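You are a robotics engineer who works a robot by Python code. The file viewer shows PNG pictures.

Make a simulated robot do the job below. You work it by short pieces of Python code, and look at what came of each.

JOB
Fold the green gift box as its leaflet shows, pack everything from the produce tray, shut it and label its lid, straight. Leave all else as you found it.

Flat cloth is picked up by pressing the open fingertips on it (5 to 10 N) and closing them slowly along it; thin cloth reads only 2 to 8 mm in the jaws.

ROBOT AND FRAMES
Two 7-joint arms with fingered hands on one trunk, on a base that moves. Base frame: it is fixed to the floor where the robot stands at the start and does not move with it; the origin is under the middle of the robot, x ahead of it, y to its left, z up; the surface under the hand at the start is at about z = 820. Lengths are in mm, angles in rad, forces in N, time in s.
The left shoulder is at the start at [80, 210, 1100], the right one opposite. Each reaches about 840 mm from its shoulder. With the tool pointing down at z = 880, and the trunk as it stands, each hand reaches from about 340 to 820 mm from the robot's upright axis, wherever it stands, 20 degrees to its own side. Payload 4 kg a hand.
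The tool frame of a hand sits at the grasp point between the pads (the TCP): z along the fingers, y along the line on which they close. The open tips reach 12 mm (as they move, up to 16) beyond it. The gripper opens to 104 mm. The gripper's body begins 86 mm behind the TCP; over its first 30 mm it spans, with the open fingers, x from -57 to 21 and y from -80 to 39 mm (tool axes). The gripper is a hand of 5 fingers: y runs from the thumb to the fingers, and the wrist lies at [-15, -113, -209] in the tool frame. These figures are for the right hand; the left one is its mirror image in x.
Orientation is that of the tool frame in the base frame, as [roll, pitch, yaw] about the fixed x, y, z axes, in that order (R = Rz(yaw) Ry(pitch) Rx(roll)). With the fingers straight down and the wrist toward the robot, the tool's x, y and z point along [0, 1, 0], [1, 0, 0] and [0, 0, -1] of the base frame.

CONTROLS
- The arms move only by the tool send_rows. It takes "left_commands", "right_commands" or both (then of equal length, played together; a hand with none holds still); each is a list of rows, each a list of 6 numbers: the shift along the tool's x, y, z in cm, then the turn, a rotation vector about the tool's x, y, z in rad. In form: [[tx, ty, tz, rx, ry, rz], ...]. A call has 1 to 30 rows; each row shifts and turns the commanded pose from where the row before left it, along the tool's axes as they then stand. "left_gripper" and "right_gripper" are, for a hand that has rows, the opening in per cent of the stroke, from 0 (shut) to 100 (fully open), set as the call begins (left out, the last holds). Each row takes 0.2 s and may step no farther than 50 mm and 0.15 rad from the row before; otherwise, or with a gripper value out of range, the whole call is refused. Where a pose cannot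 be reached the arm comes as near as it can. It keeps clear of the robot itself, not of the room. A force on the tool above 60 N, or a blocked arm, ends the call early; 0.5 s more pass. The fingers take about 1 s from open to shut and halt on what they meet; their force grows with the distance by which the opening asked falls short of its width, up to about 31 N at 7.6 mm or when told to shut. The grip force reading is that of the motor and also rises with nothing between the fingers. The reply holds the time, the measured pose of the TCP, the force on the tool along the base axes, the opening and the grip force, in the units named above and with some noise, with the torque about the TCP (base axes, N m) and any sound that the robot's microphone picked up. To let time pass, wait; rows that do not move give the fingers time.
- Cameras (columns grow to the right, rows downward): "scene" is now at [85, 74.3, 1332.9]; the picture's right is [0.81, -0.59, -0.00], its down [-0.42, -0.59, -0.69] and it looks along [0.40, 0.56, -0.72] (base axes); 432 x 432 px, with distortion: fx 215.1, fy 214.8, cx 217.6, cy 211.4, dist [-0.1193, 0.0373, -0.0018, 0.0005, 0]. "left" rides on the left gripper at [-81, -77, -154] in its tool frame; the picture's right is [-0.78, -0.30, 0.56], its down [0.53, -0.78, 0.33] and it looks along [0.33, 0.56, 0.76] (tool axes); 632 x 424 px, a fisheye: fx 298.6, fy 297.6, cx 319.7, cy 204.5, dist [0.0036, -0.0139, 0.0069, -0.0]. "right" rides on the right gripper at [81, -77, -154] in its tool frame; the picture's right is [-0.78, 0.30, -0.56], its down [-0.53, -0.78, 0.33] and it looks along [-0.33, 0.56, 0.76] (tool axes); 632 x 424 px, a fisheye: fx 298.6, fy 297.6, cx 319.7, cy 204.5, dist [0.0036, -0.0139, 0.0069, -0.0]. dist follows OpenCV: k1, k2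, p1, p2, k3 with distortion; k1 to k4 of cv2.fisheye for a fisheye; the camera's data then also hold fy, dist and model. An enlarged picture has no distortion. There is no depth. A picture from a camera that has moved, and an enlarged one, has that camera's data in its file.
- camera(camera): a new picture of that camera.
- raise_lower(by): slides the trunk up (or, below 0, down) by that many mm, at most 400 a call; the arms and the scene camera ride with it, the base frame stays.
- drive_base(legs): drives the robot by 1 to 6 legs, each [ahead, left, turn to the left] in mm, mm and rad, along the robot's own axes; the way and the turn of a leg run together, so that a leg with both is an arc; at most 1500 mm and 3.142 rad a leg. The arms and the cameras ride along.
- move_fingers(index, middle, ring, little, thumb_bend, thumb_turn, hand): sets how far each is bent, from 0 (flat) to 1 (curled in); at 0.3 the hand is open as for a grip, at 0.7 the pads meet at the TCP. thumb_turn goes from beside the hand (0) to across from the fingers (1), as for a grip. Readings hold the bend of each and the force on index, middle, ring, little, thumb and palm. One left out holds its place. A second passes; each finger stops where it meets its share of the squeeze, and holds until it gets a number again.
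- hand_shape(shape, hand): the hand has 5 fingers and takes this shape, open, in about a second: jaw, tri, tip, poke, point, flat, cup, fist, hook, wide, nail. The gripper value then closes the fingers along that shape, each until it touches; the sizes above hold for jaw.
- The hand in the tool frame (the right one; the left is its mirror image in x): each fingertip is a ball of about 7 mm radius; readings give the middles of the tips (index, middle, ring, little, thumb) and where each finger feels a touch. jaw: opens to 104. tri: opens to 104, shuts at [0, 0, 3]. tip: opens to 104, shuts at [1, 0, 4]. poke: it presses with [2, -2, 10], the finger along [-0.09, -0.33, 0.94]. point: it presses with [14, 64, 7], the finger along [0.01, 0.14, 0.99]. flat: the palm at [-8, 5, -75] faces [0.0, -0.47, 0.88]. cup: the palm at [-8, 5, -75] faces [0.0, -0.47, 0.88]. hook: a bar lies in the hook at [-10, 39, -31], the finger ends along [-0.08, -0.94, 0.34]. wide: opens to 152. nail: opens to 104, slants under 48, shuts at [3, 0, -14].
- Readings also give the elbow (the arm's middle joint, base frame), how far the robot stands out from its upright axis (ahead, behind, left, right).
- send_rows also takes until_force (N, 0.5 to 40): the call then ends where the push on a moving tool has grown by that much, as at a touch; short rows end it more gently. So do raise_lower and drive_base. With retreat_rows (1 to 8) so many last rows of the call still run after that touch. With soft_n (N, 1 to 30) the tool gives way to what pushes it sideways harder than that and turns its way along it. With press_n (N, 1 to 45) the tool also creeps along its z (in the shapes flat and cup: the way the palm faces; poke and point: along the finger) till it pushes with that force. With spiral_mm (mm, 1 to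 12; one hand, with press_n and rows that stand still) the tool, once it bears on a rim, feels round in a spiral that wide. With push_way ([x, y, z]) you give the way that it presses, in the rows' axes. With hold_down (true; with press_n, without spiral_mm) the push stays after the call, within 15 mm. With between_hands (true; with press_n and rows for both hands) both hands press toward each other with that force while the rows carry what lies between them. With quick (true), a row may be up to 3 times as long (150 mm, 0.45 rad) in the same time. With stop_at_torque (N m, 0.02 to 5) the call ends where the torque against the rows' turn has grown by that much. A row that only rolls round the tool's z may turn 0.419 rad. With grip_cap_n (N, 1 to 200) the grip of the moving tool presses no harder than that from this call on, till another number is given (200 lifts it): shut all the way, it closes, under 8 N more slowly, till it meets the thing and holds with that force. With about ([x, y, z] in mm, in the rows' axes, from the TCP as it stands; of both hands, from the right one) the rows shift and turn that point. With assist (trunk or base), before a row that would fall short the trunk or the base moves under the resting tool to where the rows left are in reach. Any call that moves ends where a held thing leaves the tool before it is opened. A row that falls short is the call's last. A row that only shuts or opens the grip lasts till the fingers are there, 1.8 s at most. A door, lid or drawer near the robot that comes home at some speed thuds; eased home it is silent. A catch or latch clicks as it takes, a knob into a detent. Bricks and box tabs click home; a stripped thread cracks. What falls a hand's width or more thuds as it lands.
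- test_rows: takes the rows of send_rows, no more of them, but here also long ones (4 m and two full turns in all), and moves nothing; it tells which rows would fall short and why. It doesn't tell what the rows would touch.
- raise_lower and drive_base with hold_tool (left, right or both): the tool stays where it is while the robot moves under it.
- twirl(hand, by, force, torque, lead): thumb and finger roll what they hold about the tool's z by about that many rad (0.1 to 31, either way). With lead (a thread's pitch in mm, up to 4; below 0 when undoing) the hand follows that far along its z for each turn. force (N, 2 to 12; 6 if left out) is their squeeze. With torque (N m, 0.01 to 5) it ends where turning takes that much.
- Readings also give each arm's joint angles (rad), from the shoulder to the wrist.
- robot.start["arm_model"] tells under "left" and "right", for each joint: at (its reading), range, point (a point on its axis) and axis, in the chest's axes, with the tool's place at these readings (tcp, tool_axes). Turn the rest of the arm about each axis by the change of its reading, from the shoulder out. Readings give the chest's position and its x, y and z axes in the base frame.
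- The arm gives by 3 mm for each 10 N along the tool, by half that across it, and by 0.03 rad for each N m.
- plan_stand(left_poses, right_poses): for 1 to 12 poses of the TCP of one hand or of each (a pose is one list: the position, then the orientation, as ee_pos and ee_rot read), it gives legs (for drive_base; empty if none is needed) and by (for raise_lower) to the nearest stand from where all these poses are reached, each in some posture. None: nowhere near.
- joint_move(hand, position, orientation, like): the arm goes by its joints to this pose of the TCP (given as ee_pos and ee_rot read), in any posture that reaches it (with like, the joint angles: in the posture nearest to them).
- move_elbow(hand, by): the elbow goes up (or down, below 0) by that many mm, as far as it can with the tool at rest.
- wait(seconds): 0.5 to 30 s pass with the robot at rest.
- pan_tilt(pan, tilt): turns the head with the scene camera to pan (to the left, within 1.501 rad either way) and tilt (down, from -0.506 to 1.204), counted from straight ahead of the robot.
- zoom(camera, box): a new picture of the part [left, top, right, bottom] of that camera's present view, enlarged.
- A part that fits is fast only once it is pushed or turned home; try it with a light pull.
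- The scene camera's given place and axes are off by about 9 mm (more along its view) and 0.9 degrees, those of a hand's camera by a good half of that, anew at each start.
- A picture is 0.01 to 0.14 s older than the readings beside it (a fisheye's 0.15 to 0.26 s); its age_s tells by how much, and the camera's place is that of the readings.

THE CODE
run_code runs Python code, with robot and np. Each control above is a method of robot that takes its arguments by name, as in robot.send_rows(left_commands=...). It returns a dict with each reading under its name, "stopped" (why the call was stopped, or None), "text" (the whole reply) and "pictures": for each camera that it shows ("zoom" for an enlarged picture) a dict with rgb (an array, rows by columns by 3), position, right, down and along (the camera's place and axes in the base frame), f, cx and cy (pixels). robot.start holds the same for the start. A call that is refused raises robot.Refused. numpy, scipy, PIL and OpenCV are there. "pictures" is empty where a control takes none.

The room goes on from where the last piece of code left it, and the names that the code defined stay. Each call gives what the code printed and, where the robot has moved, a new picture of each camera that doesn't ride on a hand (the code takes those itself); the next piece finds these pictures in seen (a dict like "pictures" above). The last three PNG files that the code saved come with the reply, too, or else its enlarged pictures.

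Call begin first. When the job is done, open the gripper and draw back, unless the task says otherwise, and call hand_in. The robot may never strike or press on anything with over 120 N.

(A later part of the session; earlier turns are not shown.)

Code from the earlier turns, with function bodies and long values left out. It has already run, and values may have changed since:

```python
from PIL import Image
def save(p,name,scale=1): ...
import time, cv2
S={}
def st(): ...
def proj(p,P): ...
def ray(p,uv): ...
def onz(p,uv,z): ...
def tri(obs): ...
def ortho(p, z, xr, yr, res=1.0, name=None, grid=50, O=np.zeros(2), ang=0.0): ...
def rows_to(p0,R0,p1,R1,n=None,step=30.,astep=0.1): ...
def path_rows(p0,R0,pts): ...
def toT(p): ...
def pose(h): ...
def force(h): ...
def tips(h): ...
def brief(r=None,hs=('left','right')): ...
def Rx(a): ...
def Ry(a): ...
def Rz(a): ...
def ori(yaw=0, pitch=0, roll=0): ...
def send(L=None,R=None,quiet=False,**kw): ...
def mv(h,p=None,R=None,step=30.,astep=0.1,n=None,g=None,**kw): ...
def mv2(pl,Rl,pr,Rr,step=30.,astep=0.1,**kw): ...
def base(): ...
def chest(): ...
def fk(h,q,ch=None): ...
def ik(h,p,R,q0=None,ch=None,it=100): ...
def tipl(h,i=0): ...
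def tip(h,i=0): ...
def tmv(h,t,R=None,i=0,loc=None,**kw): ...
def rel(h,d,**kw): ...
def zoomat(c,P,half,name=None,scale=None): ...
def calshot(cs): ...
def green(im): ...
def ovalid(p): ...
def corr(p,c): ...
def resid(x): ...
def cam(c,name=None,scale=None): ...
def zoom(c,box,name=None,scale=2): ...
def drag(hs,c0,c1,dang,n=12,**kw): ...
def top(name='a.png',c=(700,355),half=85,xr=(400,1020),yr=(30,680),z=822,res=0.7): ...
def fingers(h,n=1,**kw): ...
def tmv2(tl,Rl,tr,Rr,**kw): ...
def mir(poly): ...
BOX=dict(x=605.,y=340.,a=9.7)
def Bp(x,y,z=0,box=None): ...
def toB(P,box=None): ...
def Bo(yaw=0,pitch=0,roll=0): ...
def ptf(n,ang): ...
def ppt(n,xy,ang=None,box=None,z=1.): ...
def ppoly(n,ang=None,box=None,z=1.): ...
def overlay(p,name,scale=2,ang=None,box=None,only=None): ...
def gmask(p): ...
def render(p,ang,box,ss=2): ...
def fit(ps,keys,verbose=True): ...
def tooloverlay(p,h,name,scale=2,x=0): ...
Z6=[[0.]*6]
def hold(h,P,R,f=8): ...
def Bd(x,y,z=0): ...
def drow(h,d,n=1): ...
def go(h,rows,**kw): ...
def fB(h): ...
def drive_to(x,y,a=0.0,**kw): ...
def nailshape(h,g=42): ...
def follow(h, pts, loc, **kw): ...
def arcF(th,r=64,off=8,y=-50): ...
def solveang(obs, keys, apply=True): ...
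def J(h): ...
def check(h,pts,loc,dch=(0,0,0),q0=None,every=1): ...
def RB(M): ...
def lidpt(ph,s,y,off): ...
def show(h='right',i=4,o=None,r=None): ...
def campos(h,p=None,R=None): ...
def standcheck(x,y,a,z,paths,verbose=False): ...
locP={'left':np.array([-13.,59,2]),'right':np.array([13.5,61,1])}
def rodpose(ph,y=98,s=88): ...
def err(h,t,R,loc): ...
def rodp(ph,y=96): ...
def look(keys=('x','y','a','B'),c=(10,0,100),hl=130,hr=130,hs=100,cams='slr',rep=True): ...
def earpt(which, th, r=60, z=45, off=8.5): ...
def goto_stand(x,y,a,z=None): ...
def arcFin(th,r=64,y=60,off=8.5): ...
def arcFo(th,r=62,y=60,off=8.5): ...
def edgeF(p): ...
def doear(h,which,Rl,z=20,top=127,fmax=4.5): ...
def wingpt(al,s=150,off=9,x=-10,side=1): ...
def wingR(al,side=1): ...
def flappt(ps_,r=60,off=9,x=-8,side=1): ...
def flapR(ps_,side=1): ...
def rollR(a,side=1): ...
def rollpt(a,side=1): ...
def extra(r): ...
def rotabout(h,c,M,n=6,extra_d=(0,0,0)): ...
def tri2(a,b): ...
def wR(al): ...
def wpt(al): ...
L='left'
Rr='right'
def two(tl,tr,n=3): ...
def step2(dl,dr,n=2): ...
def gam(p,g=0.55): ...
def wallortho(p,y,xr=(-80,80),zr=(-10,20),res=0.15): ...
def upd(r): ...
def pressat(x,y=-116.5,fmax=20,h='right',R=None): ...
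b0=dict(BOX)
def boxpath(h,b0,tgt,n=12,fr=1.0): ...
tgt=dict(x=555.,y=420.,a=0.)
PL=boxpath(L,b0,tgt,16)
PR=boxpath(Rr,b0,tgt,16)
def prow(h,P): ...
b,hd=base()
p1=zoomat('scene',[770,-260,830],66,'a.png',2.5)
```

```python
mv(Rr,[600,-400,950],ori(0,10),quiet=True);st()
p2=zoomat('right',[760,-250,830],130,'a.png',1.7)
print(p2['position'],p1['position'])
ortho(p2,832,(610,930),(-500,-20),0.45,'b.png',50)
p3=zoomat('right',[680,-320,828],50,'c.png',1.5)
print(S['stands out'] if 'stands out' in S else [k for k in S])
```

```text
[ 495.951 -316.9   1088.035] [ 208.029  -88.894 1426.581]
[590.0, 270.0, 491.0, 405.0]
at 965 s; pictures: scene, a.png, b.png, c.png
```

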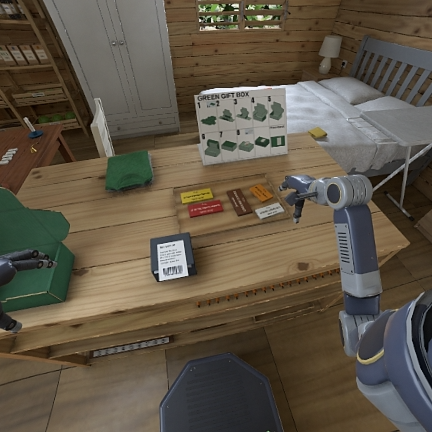

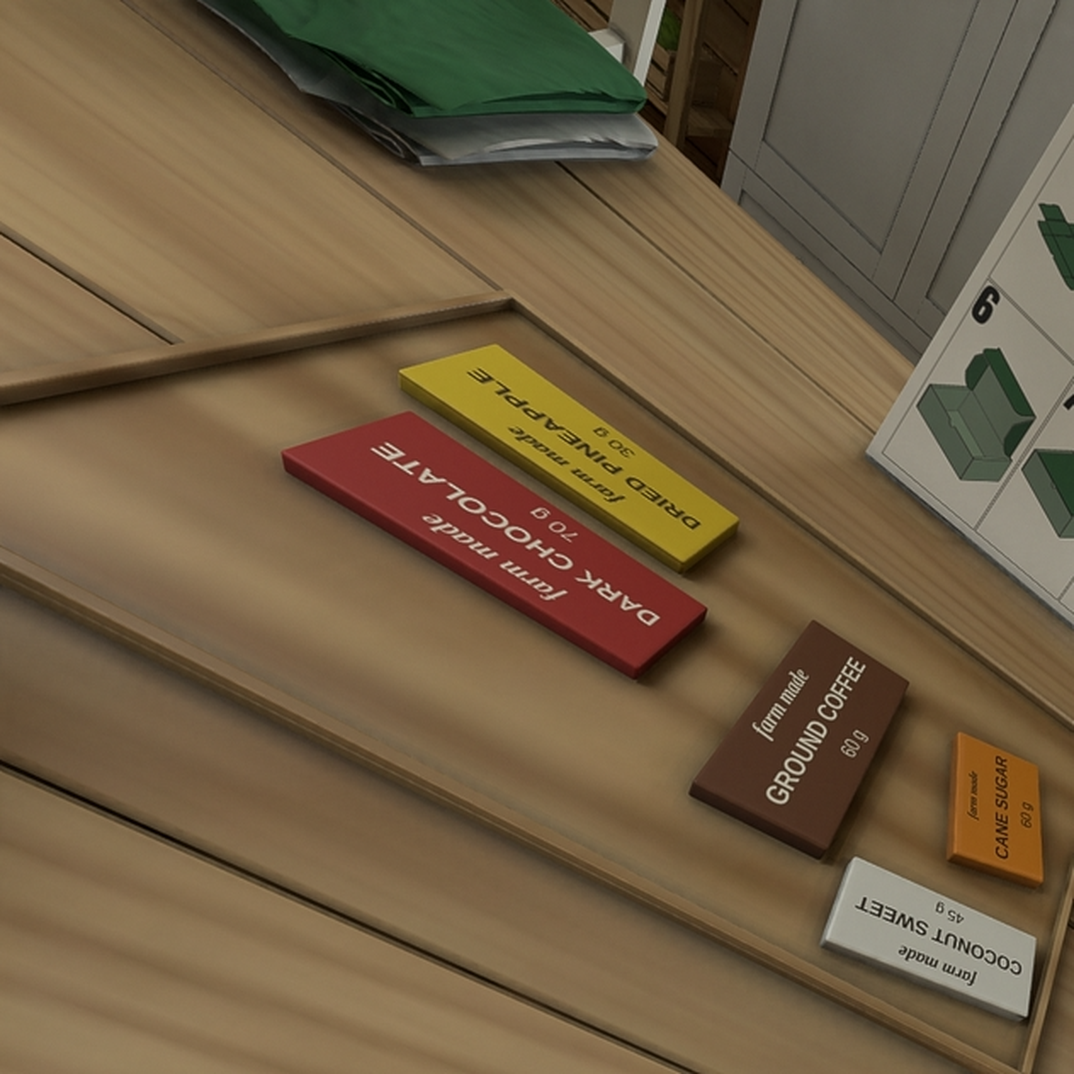

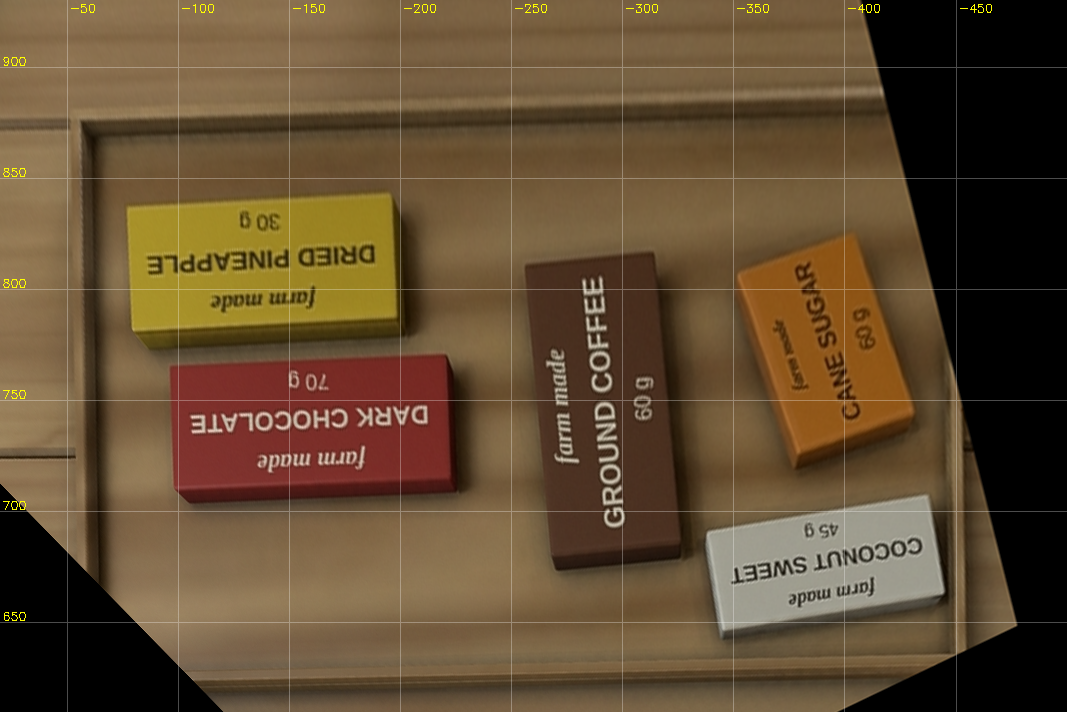

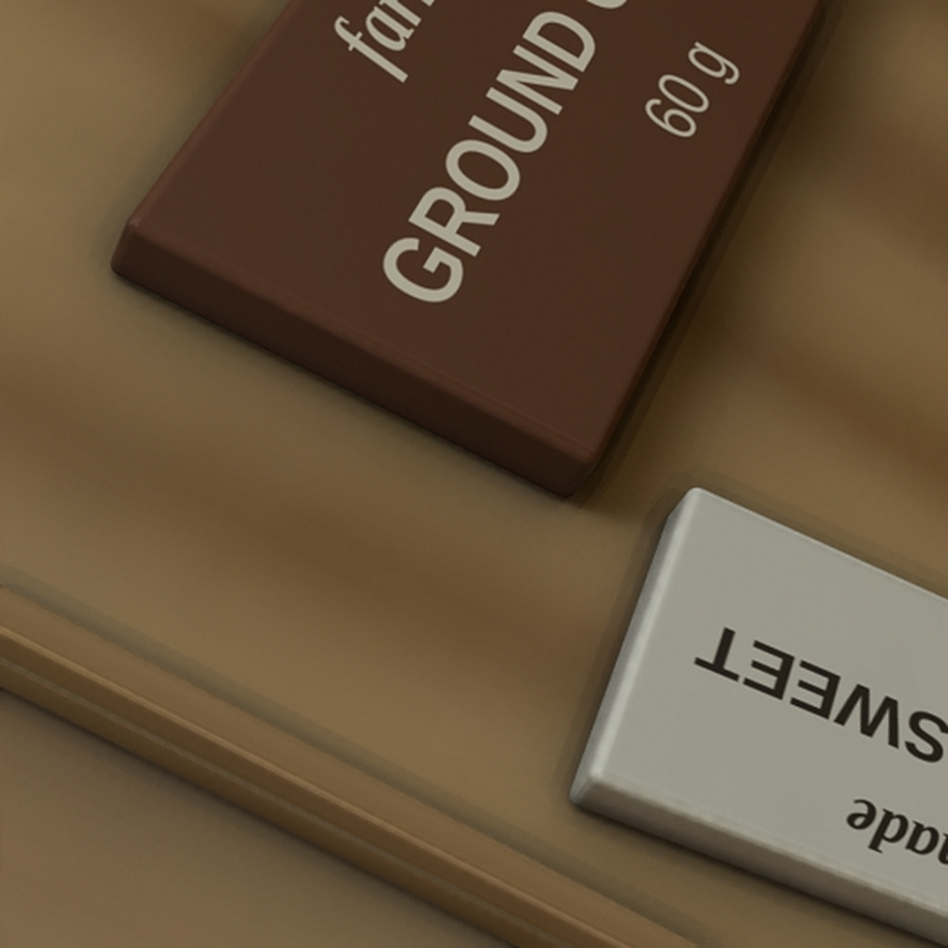

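```python
cs=dict(yellow=[(126,204),(390.5,190.5),(397,318.5),(131.5,327.5)],red=[(168.5,364.5),(445.5,352),(451,476),(174,487.5)],brown=[(526.5,264),(654.5,250.5),(681,541),(553.5,554)],orange=[(738.5,271),(853.5,232),(914,412),(799,451.5)],white=[(707,528.5),(928,492),(945,588.5),(723,626)])
PK={}
for k,c in cs.items():
    P=np.array([(930-0.45*r_,-20-0.45*c_) for c_,r_ in c]);e1=(P[1]-P[0]+P[2]-P[3])/2;e2=(P[0]-P[3]+P[1]-P[2])/2
    s_,l_=(e1,e2) if np.linalg.norm(e1)<np.linalg.norm(e2) else (e2,e1)
    yaw=np.degrees(np.arctan2(l_[1],l_[0]))+90;yaw=(yaw+100)%180-100
    PK[k]=dict(c=P.mean(0),w=np.linalg.norm(s_),l=np.linalg.norm(l_),yaw=yaw);print(k,P.mean(0).round(1),round(PK[k]['w'],1),round(PK[k]['l'],1),round(yaw,1))
upd(robot.hand_shape(shape='tri',hand=L))
for g in (75,68,62,54,43):
    mv(L,n=4,g=g,quiet=True);print(g,S['left_gripper_width'],np.array(S['left_fingertips']).round(1).tolist())
pts=[(np.r_[PK[k]['c'],840],ori(PK[k]['yaw'])) for k in PK]+[(Bp(15,0,20),Bo(0))]
res=[]
for x,y,a in [(100,y,a) for y in(-220,-160,-100) for a in(-0.7,-0.5,-0.3)]:
    for z in (1100,1160):
        o=[standcheck(x,y,a,z,[('left',[p_],np.zeros(3))]) for p_ in pts];print(x,y,a,z,[(float(e),float(m)) for e,m in o])
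```

```text
yellow [ 812.9 -137.6] 56.7 119.4 2.4
red [ 741.  -159.4] 55.6 124.8 2.5
brown [ 748.9 -291.7] 57.8 131.2 -84.7
orange [ 776.3 -391.8] 54.7 85.6 -71.4
white [ 678.6 -391.6] 44.3 101.1 9.5
75 77.8 [[-8.1, 46.0, 3.8], [8.9, 46.2, 3.8], [24.3, -6.4, -55.1], [37.8, -7.9, -62.1], [0.8, -46.9, 2.7]]
68 71.8 [[-9.5, 41.7, 4.1], [9.0, 42.0, 4.4], [24.3, -6.4, -55.1], [35.5, -7.8, -61.2], [0.2, -43.0, 2.5]]
62 64.3 [[-9.2, 40.6, 4.3], [9.3, 39.2, 3.9], [24.3, -6.4, -55.1], [35.5, -7.8, -61.2], [0.3, -39.7, 3.6]]
54 54.5 [[-8.8, 34.6, 3.5], [9.3, 35.4, 3.6], [24.3, -6.4, -55.1], [36.2, -7.8, -60.6], [0.5, -35.2, 3.2]]
43 44.2 [[-9.4, 30.7, 3.6], [9.5, 29.0, 4.2], [24.3, -6.4, -55.1], [36.2, -7.8, -60.6], [0.4, -29.8, 3.2]]
100 -220 -0.7 1100 [(0.0, 0.45), (0.1, 0.32), (0.0, 0.35), (0.1, 0.59), (0.0, 0.12), (0.1, 0.02)]
100 -220 -0.7 1160 [(0.0, 0.62), (0.0, 0.51), (0.1, 0.46), (0.0, 0.71), (0.0, 0.28), (0.1, 0.02)]
100 -220 -0.5 1100 [(0.2, 0.5), (0.0, 0.35), (0.2, 0.46), (0.0, 0.7), (0.0, 0.19), (0.1, 0.12)]
100 -220 -0.5 1160 [(0.1, 0.66), (0.2, 0.53), (0.0, 0.57), (0.0, 0.76), (0.0, 0.33), (0.1, 0.13)]
100 -220 -0.3 1100 [(0.0, 0.58), (0.0, 0.41), (0.0, 0.57), (0.1, 0.48), (0.0, 0.29), (0.0, 0.35)]
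100 -220 -0.3 1160 [(0.0, 0.73), (0.0, 0.57), (0.0, 0.67), (0.1, 0.39), (0.1, 0.42), (0.2, 0.35)]
100 -160 -0.7 1100 [(0.0, 0.44), (0.0, 0.3), (0.1, 0.44), (0.0, 0.68), (0.0, 0.16), (0.0, 0.02)]
100 -160 -0.7 1160 [(0.2, 0.6), (0.0, 0.49), (0.0, 0.55), (0.2, 0.8), (0.0, 0.3), (0.0, 0.02)]
100 -160 -0.5 1100 [(0.0, 0.5), (0.0, 0.34), (0.0, 0.55), (0.2, 0.63), (0.1, 0.25), (0.1, 0.15)]
100 -160 -0.5 1160 [(0.0, 0.65), (0.0, 0.51), (0.2, 0.66), (0.2, 0.55), (0.1, 0.38), (0.0, 0.16)]
100 -160 -0.3 1100 [(0.1, 0.58), (0.2, 0.41), (0.2, 0.64), (0.2, 0.07), (0.0, 0.38), (0.0, 0.36)]
100 -160 -0.3 1160 [(0.0, 0.72), (0.1, 0.56), (0.2, 0.56), (6.2, 0.02), (0.0, 0.51), (0.0, 0.37)]
100 -100 -0.7 1100 [(0.0, 0.44), (0.1, 0.29), (0.2, 0.53), (0.1, 0.71), (0.1, 0.23), (0.0, 0.02)]
100 -100 -0.7 1160 [(0.0, 0.59), (0.0, 0.47), (0.0, 0.65), (0.1, 0.64), (0.0, 0.36), (0.0, 0.02)]
100 -100 -0.5 1100 [(0.1, 0.5), (0.0, 0.34), (0.0, 0.64), (0.0, 0.29), (0.0, 0.35), (0.2, 0.19)]
100 -100 -0.5 1160 [(0.1, 0.65), (0.0, 0.5), (0.0, 0.71), (0.2, 0.15), (0.0, 0.48), (0.1, 0.2)]
100 -100 -0.3 1100 [(0.0, 0.6), (0.0, 0.42), (0.2, 0.41), (27.5, 0.02), (0.1, 0.42), (0.1, 0.3)]
100 -100 -0.3 1160 [(0.0, 0.74), (0.0, 0.57), (0.0, 0.3), (35.6, 0.02), (0.2, 0.31), (0.1, 0.4)]
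at 976 s; pictures: scene
```

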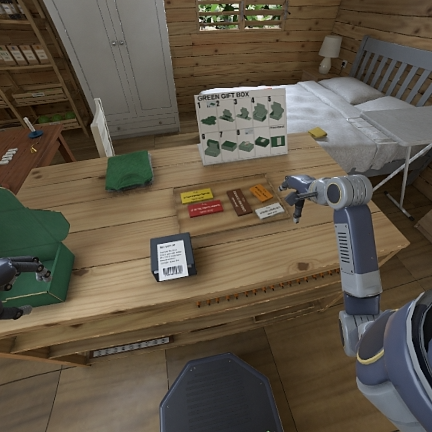

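```python
b,hd=base()
mv2([430,160,1060],ori(-15,5),[b[0]+330,b[1]-340,1060],ori(10,10),quiet=True)
drive_to(85,-215,-0.3)
upd(robot.raise_lower(by=-25));upd(robot.pan_tilt(pan=0.3,tilt=0.85))
print(base(),S['chest position'],S['stands out']);J(L)
def above(k,z): return np.r_[PK[k]['c'],z]
mv(L,[560,-60,1020],ori(-30),quiet=True,g=76);J(L)
mv(L,above('brown',900),ori(PK['brown']['yaw']),quiet=True);J(L)
p1=zoomat('scene',[770,-260,830],66,'a.png',2)
def packov(p,name,scale=1.5,z=832):
    im=np.array(Image.fromarray(p['rgb'].astype(np.uint8)).resize((int(p['rgb'].shape[1]*scale),int(p['rgb'].shape[0]*scale)),Image.LANCZOS))
    for k,d in PK.items():
        P=np.array([np.r_[d['c'],z]+Rz(d['yaw'])@[sx*d['w']/2,sy*d['l']/2,0] for sx,sy in[(1,1),(1,-1),(-1,-1),(-1,1)]]);u=(proj(p,P)+0.5)*scale-0.5
        if np.abs(u).max()<2e4: cv2.polylines(im,[(u*16).astype(np.int32)],True,(0,255,255),1,cv2.LINE_AA,4)
    Image.fromarray(im).save(name)
packov(p1,'a.png',2.5)
packov(zoomat('left',above('brown',832),130),'b.png')
```

```text
base (array([  86.433, -220.589]), -0.293) None
(array([  86.433, -220.589]), -0.292) [157.7, -173.6, 1178.3] [410.0, 270.0, 552.0, 479.0]
left q [ 1.46  1.12 -0.97  2.46  1.3  -1.66  0.48] elbow [ 309.  209. 1037.]
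left q [ 1.37  1.14 -1.04  2.12  1.22 -1.61  0.28] elbow [ 332.  207. 1046.]
left q [ 0.34  1.28 -1.06  0.69  1.52 -1.26 -1.  ] elbow [ 504.   -6. 1081.]
at 995 s; pictures: scene, a.png, b.png
```

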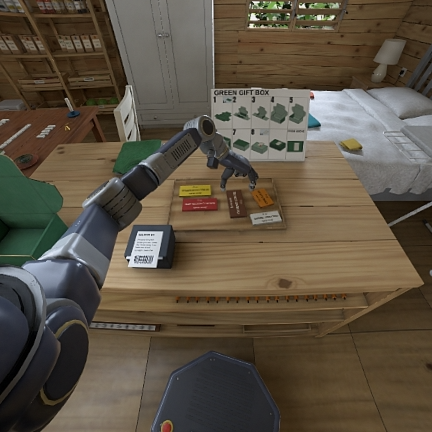

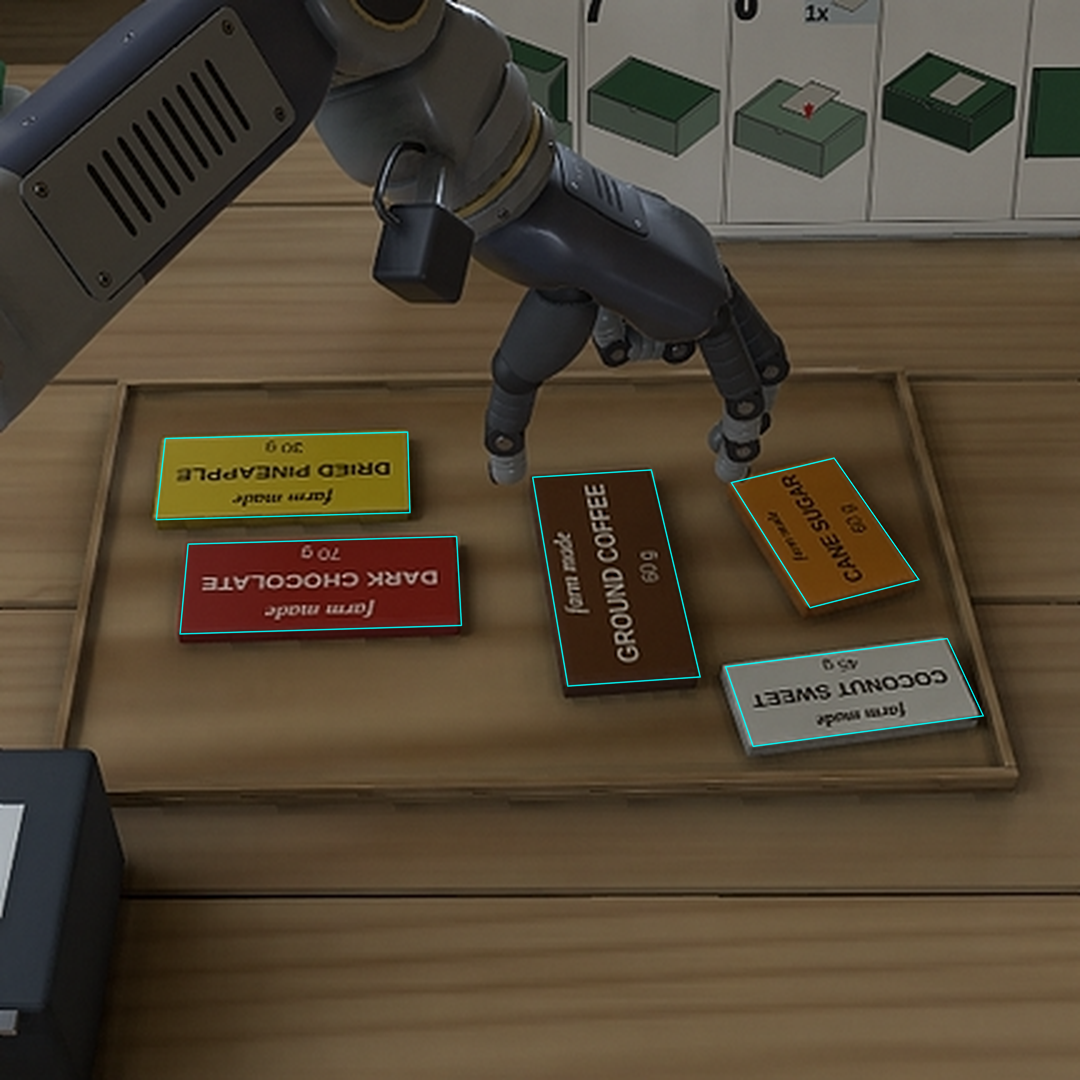

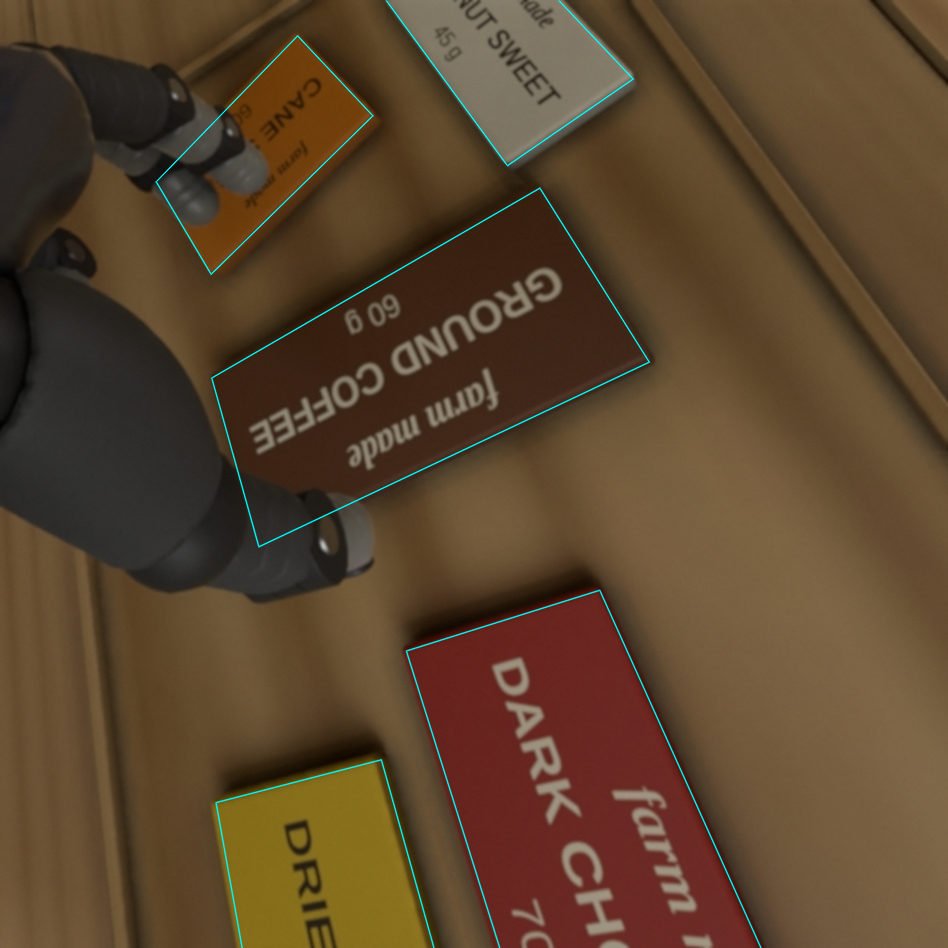

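```python
def grab(k,extra_w=14,dx=0,cap=9):
    d=PK[k];R=ori(d['yaw']);c=np.r_[d['c'],0]+Rz(d['yaw'])@[dx,0,0]
    mv(L,c+[0,0,848],R,g=(d['w']+extra_w)/1.04,quiet=True,step=20)
    mv(L,c+[0,0,846],R,n=2,quiet=True)
    r=rel(L,[0,0,-15],n=8,until_force=1.5,quiet=True);print('touch',pose(L)[0].round(1),force(L).round(1),S['left_finger forces'],tips(L)[[0,1,4],2].round(1))
    return R
def close(cap=9):
    r=go(L,Z6*6,left_gripper=0,grip_cap_n=cap,quiet=True);print('shut',S['left_gripper_width'],pose(L)[0].round(1),force(L).round(1),S['left_finger forces'],tips(L)[[0,1,4],2].round(1))
grab('brown');
go(L,drow(L,[0,0,0.6]),quiet=True)
close()
r=go(L,drow(L,[0,0,30],6)+Z6*3);
p=zoomat('left',pose(L)[0],110,'b.png',1.5);p=zoomat('scene',pose(L)[0],40,'a.png',2)
```

```text
touch [ 749.1 -292.3  839.6] [ 1.  -0.2 -0.9] [0.0, 0.4, 0.0, 0.0, 0.0, 0.1] [835.4 835.7 836.3]
shut 51.9 [ 747.9 -293.3  839.2] [ 0.1  0.1 -0.3] [4.8, 4.3, 0.0, 0.0, 9.1, 0.0] [835.6 835.  836.6]
left pos [ 749.5 -292.3  868.3] z [ 0. -0. -1.] y [ 0.09 -1.    0.  ] F [-0.8 -0.4 -0.4] w 51.9 ff [5.0, 3.7, 0.0, 0.1, 8.8, 0.0]
  >> left joints allow a turn about the tool's z of: [0.349, -2.618]
at 1011 s; pictures: scene, b.png, a.png
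```

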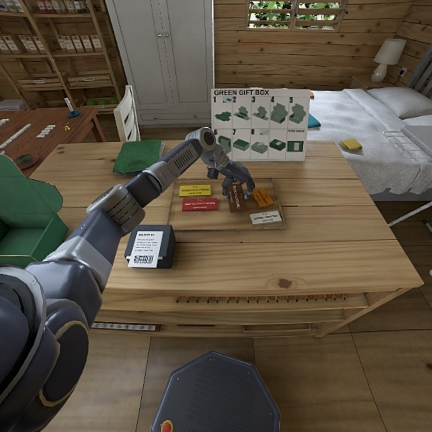

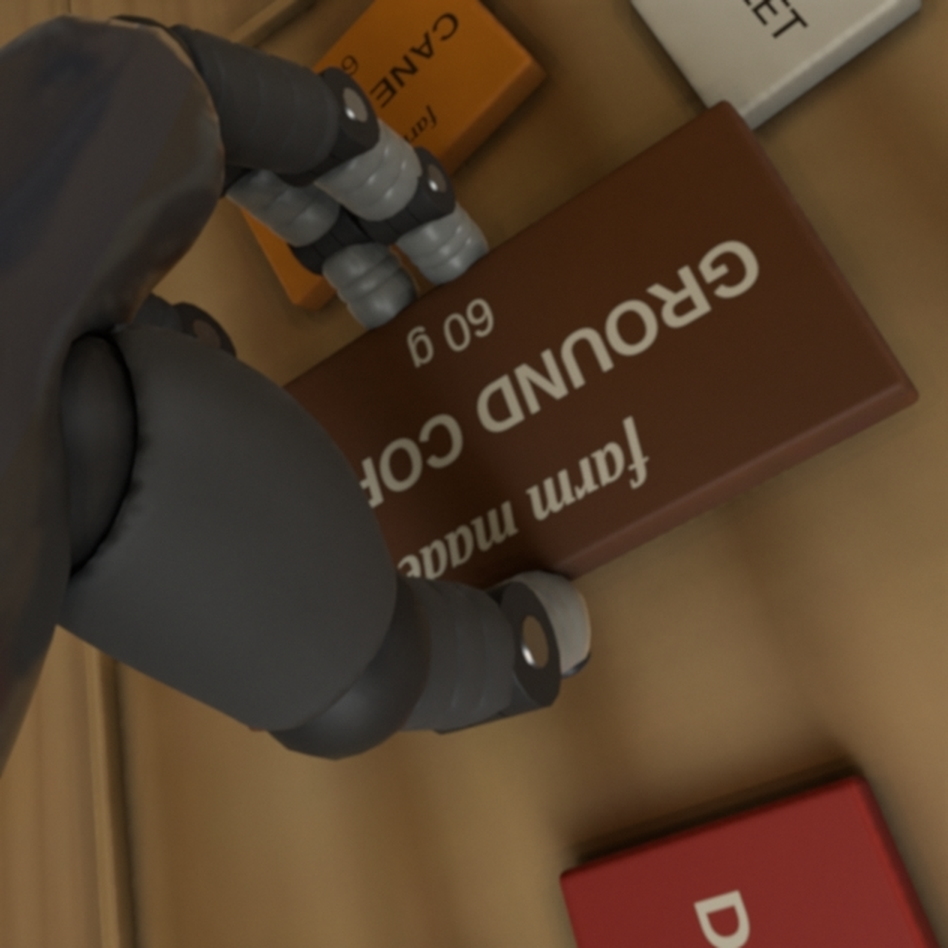

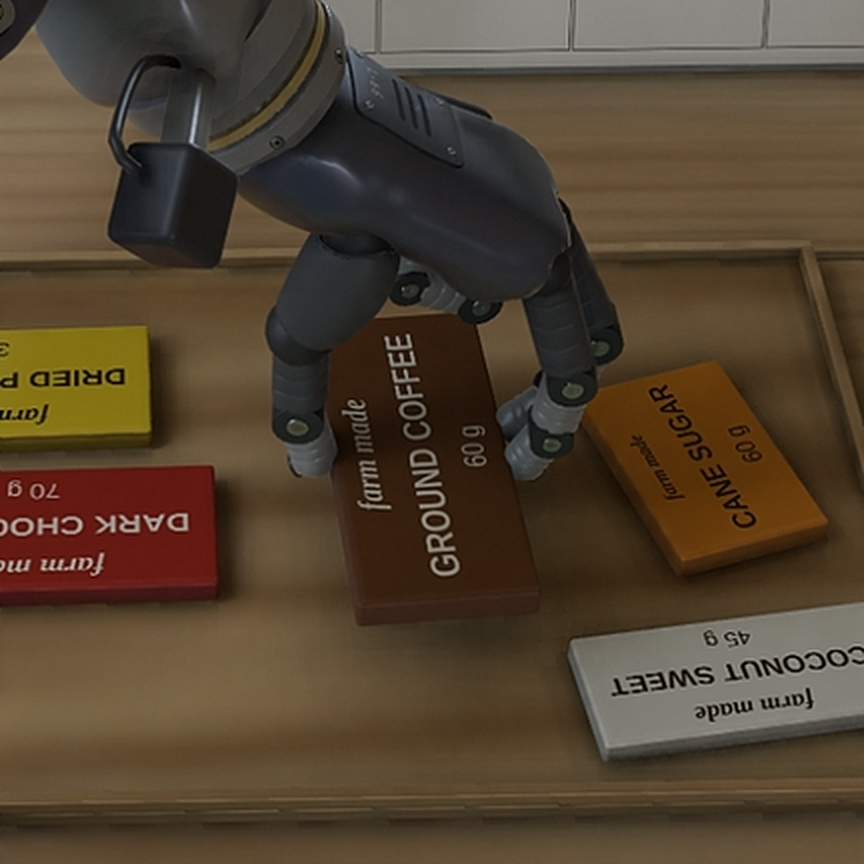

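```python
def carry(z=965):
    p,R=pose(L);y0=np.degrees(np.arctan2(R[1,1],R[0,1]))
    pts=[(np.r_[p[:2],z-30],R),([700,-80,z],ori(y0*0.5)),([580,110,z],ori(y0*0.1)),([545,250,z],ori(0)),(Bp(0,0,z-820),Bo(0))]
    r=follow(L,pts,np.zeros(3),step=25,quiet=True);print('carry',toB(pose(L)[0]).round(1),S['left_gripper_width'],r['stopped'],S['left_finger forces']);J(L)
carry()
upd(robot.pan_tilt(pan=1.0,tilt=0.75))
ps=look(None,cams='sl',c=(0,0,60),hs=70,hl=170)
```

```text
carry [ -1.   -0.8 146.2] 50.5 None [5.0, 3.9, 0.0, 0.0, 8.8, 0.0]
left q [ 1.65  1.16 -0.51  0.92  1.01 -1.55 -0.81] elbow [ 269.  226. 1041.]
at 1027 s; pictures: scene, a.png, b.png
```

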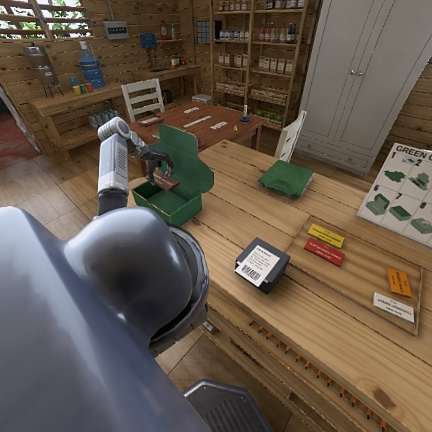

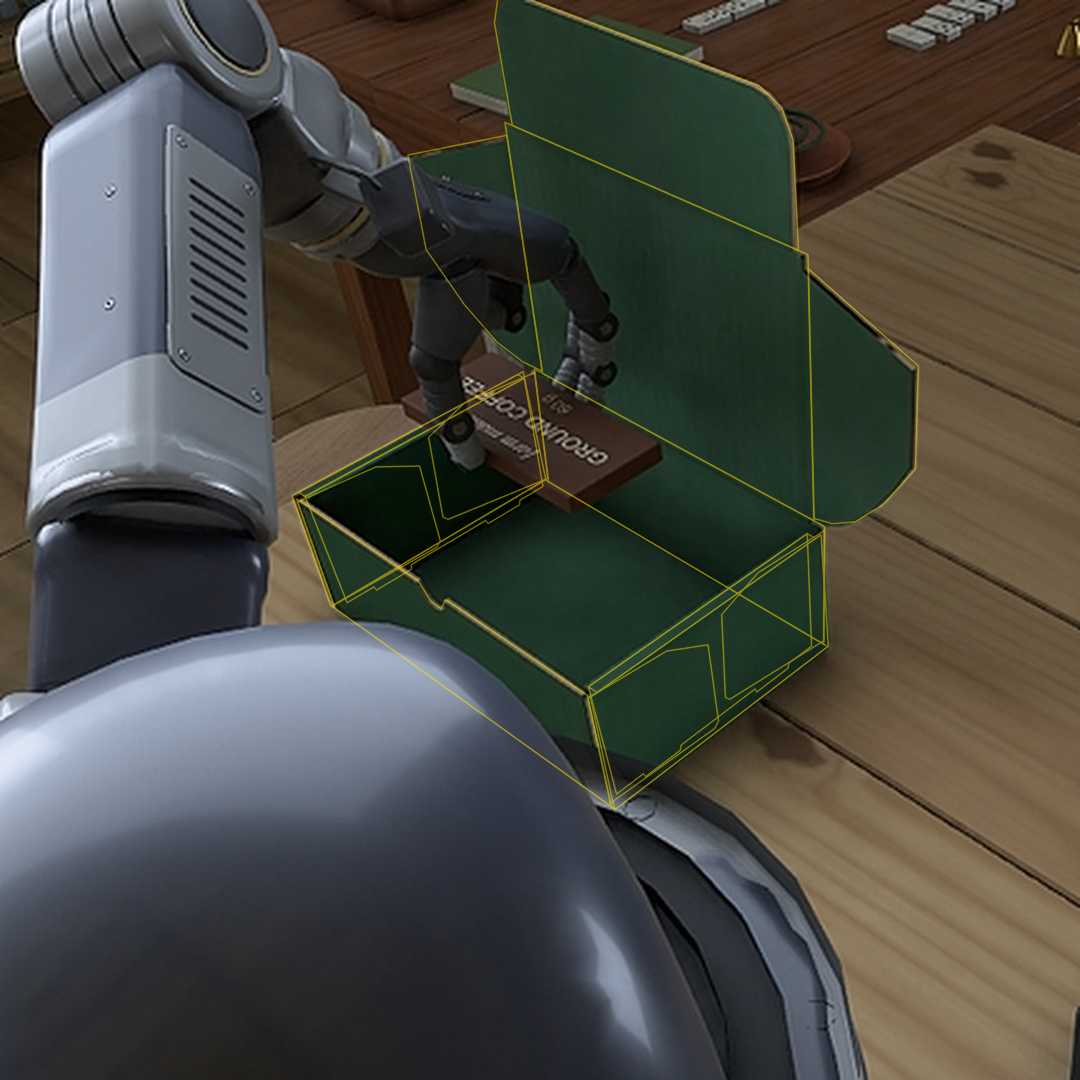

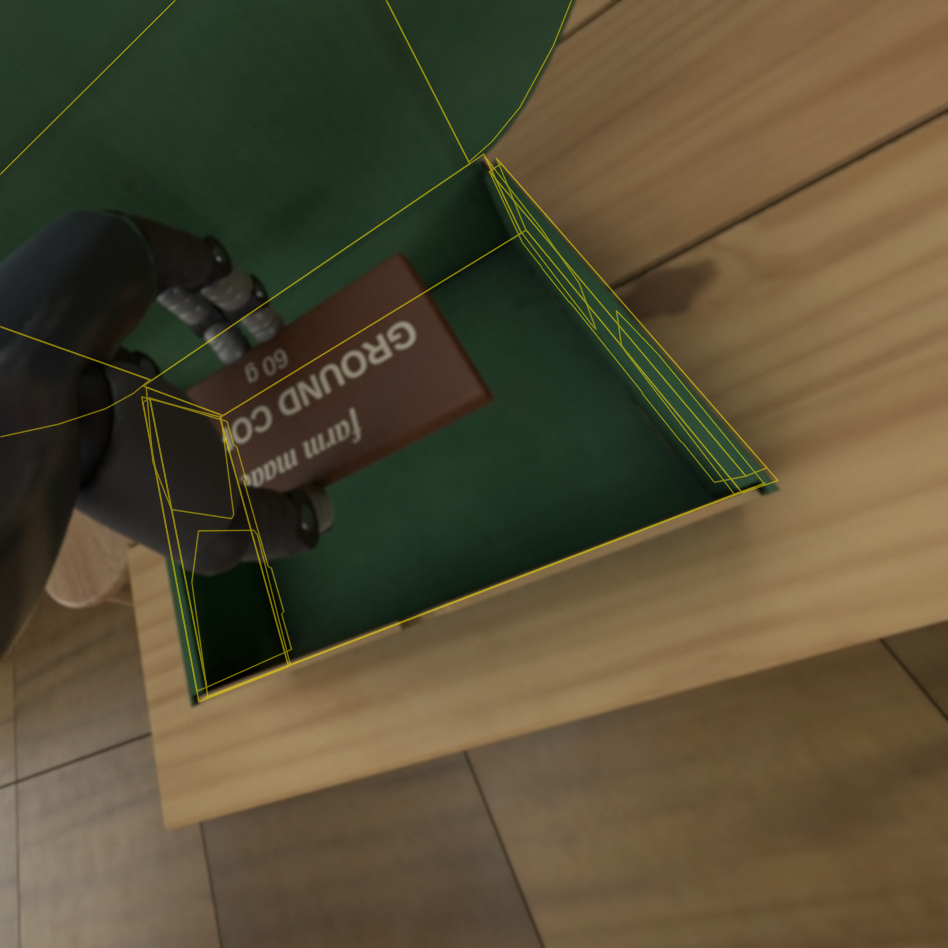

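```python
def place(k,zfloor,x=8,y=0):
    mv(L,Bp(x,y,zfloor+24),Bo(0),step=15,quiet=True)
    r=rel(L,[0,0,-18],n=9,until_force=1.5,quiet=True);print('down',toB(pose(L)[0]).round(1),force(L).round(1),S['left_finger forces'],bool(r['stopped']))
    r=go(L,Z6*4,left_gripper=(PK[k]['w']+13)/1.04,quiet=True)
    r=mv(L,Bp(x-6,y,145),Bo(0),step=20,quiet=True)
    p=zoomat('left',Bp(0,0,30),150);overlay(p,'b.png',1.3,only=['bot','F','B'])
def back(k,z=965):
    d=PK[k];y0=d['yaw']
    pts=[([545,250,z],ori(0)),([580,110,z],ori(y0*0.1)),([690,-80,z],ori(y0*0.5)),(np.r_[d['c'],z-30],ori(y0)),(np.r_[d['c'],890],ori(y0))]
    r=follow(L,pts,np.zeros(3),step=35,quiet=True);print('back',pose(L)[0].round(1),r['stopped']);J(L)
    packov(zoomat('left',above(k,836),130),'c.png',1.4,z=835)
place('brown',2);back('red')
upd(robot.pan_tilt(pan=0.55,tilt=0.8))
```

```text
down [ 8.8  1.5 15.4] [-0.3  0.2  0.5] [4.9, 4.2, 0.1, 0.0, 9.2, 0.1] True
back [ 740.9 -159.4  892.7] None
left q [ 0.61  0.88 -0.96  1.45  0.3  -1.45  0.71] elbow [427.  47. 975.]
at 1049 s; pictures: scene, b.png, c.png
```

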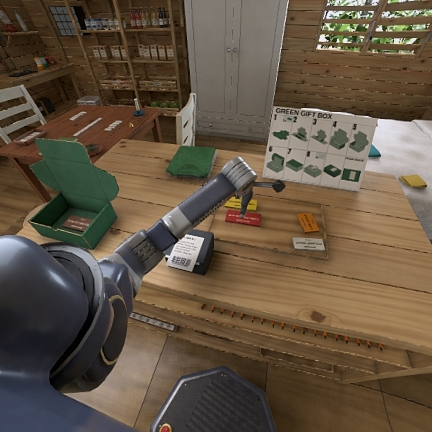

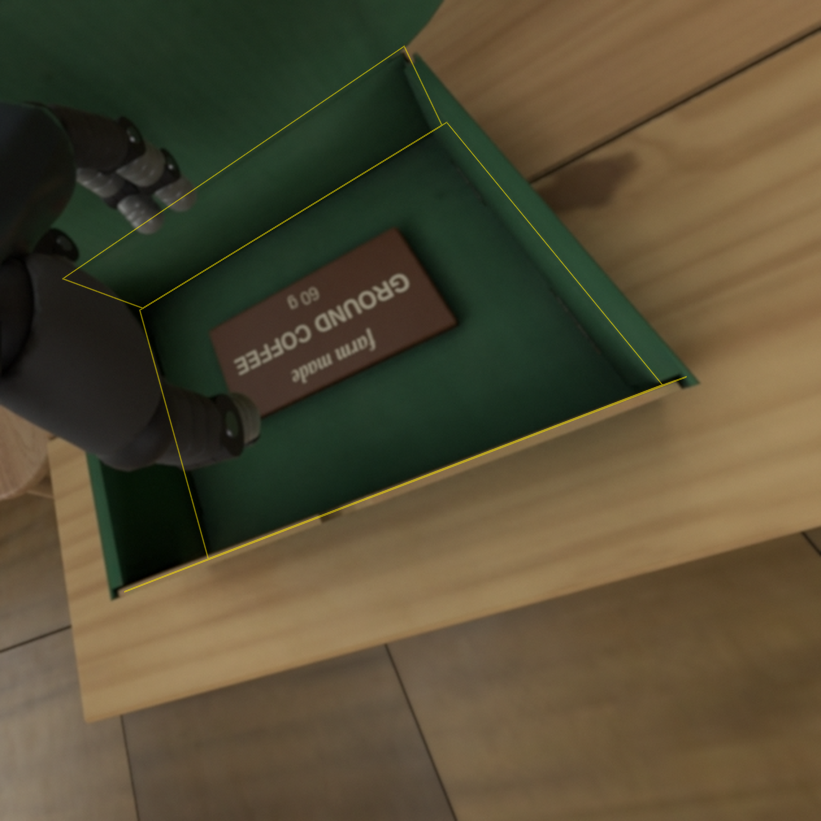

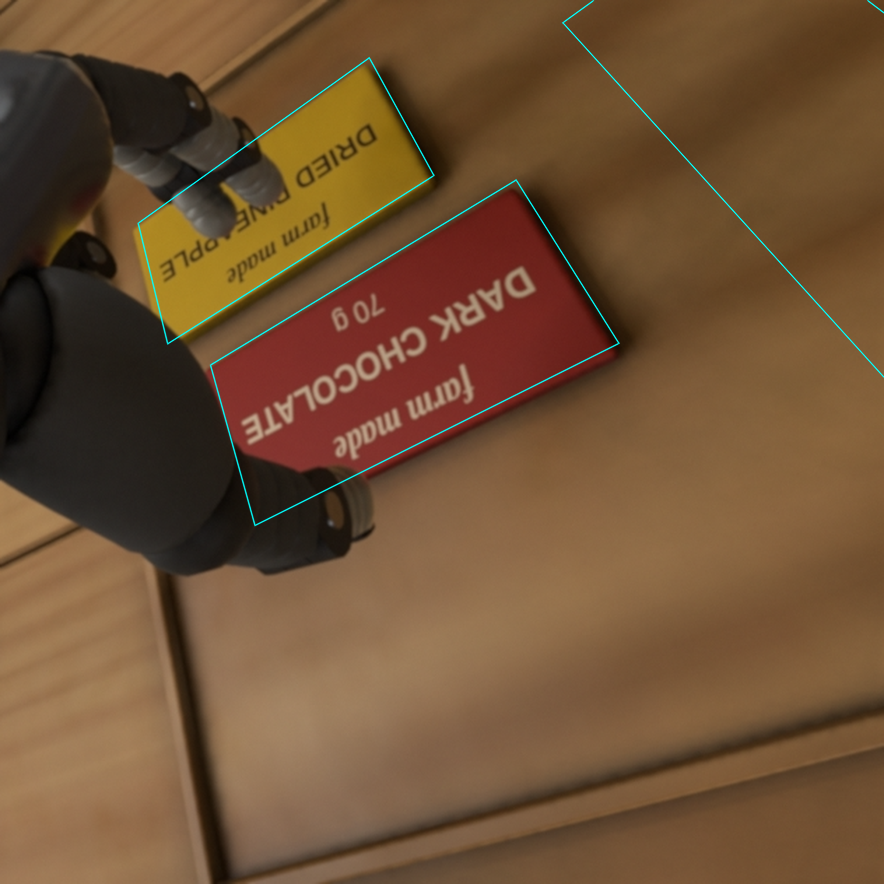

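```python
upd(robot.raise_lower(by=30,hold_tool='both'))
upd(robot.move_elbow(hand=L,by=70));J(L)
for k in PK: PK[k]['c']=PK[k]['c']+[-1,0]
grab('red',8.4,-3.3);J(L)
p=zoomat('left',pose(L)[0],90,'b.png',1.4)
```

```text
left q [ 0.75  1.09 -1.39  1.42  0.53 -1.27  0.99] elbow [ 452.   96. 1063.]
touch [ 735.5 -161.3  837.6] [-0.8 -0.1  1.1] [0.0, 0.4, 0.1, 0.0, 0.0, 0.1] [834.3 833.7 834.2]
left q [ 0.75  1.   -1.45  1.35  0.44 -1.18  1.03] elbow [ 441.   87. 1043.]
at 1059 s; pictures: scene, b.png
```

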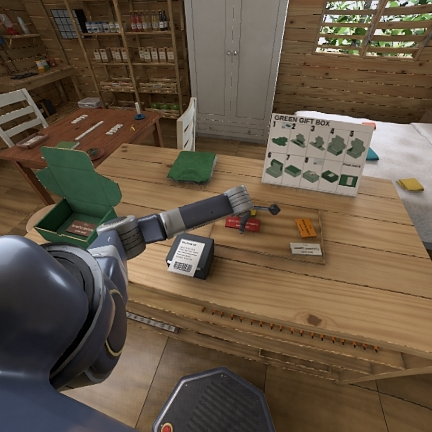

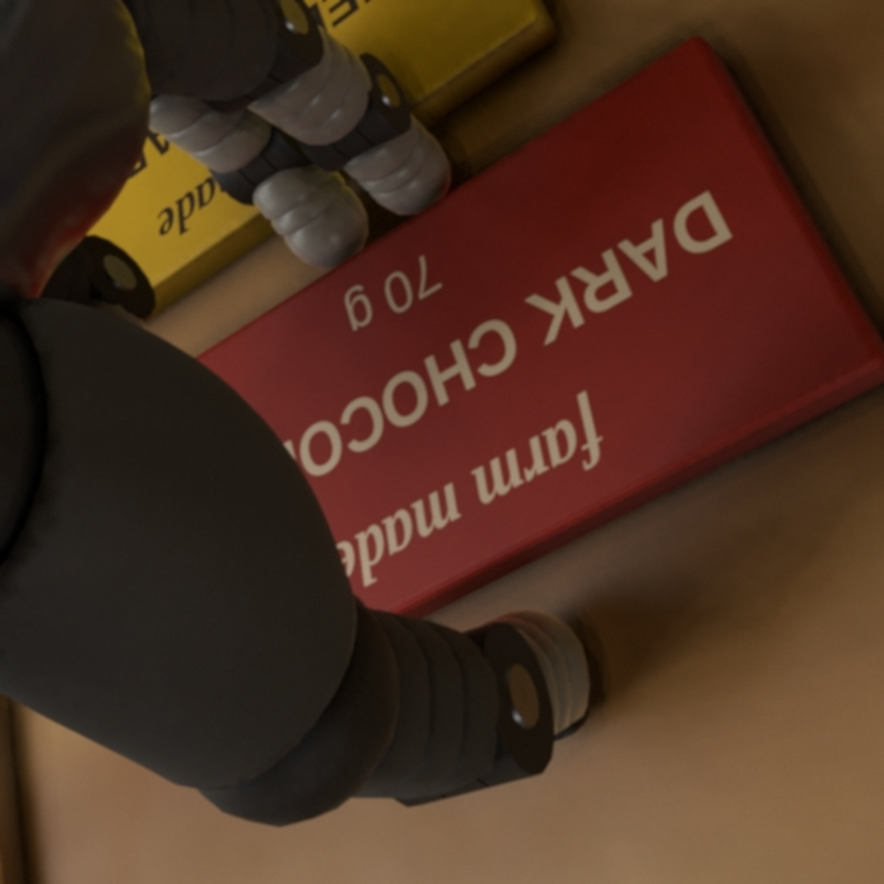

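```python
def lift():
    r=go(L,drow(L,[0,0,30],6)+Z6*3,quiet=True);print('lift',S['left_gripper_width'],S['left_finger forces'],force(L).round(1),r['stopped'])
    zoomat('left',pose(L)[0],110,'a.png',1.2)
    return S['left_gripper_width']>35 and not r['stopped']
go(L,drow(L,[0,0,0.5]),quiet=True);close()
if lift():
    carry();place('red',10);back('yellow')
```

```text
shut 50.1 [ 736.3 -161.8  838.5] [-0.2 -0.7  0. ] [4.3, 4.7, 0.0, 0.1, 8.8, 0.0] [834.6 834.3 835.3]
lift 50.1 [4.4, 4.5, 0.1, 0.1, 8.7, 0.0] [ 0.4 -0.9 -0.9] None
carry [ -1.6  -1.  143.7] 49.5 None [4.3, 4.3, 0.0, 0.0, 8.3, 0.0]
left q [ 1.61  1.09 -0.43  0.91  0.92 -1.52 -0.87] elbow [ 277.  210. 1051.]
down [ 7.6  0.2 27.5] [-0.5  0.2  0.3] [3.9, 4.5, 0.1, 0.1, 8.2, 0.0] True
back [ 815.1 -137.   890. ] None
left q [ 0.48  0.93 -0.76  1.07  0.28 -1.23  0.53] elbow [ 446.   19. 1018.]
at 1093 s; pictures: scene, a.png, b.png, c.png
```

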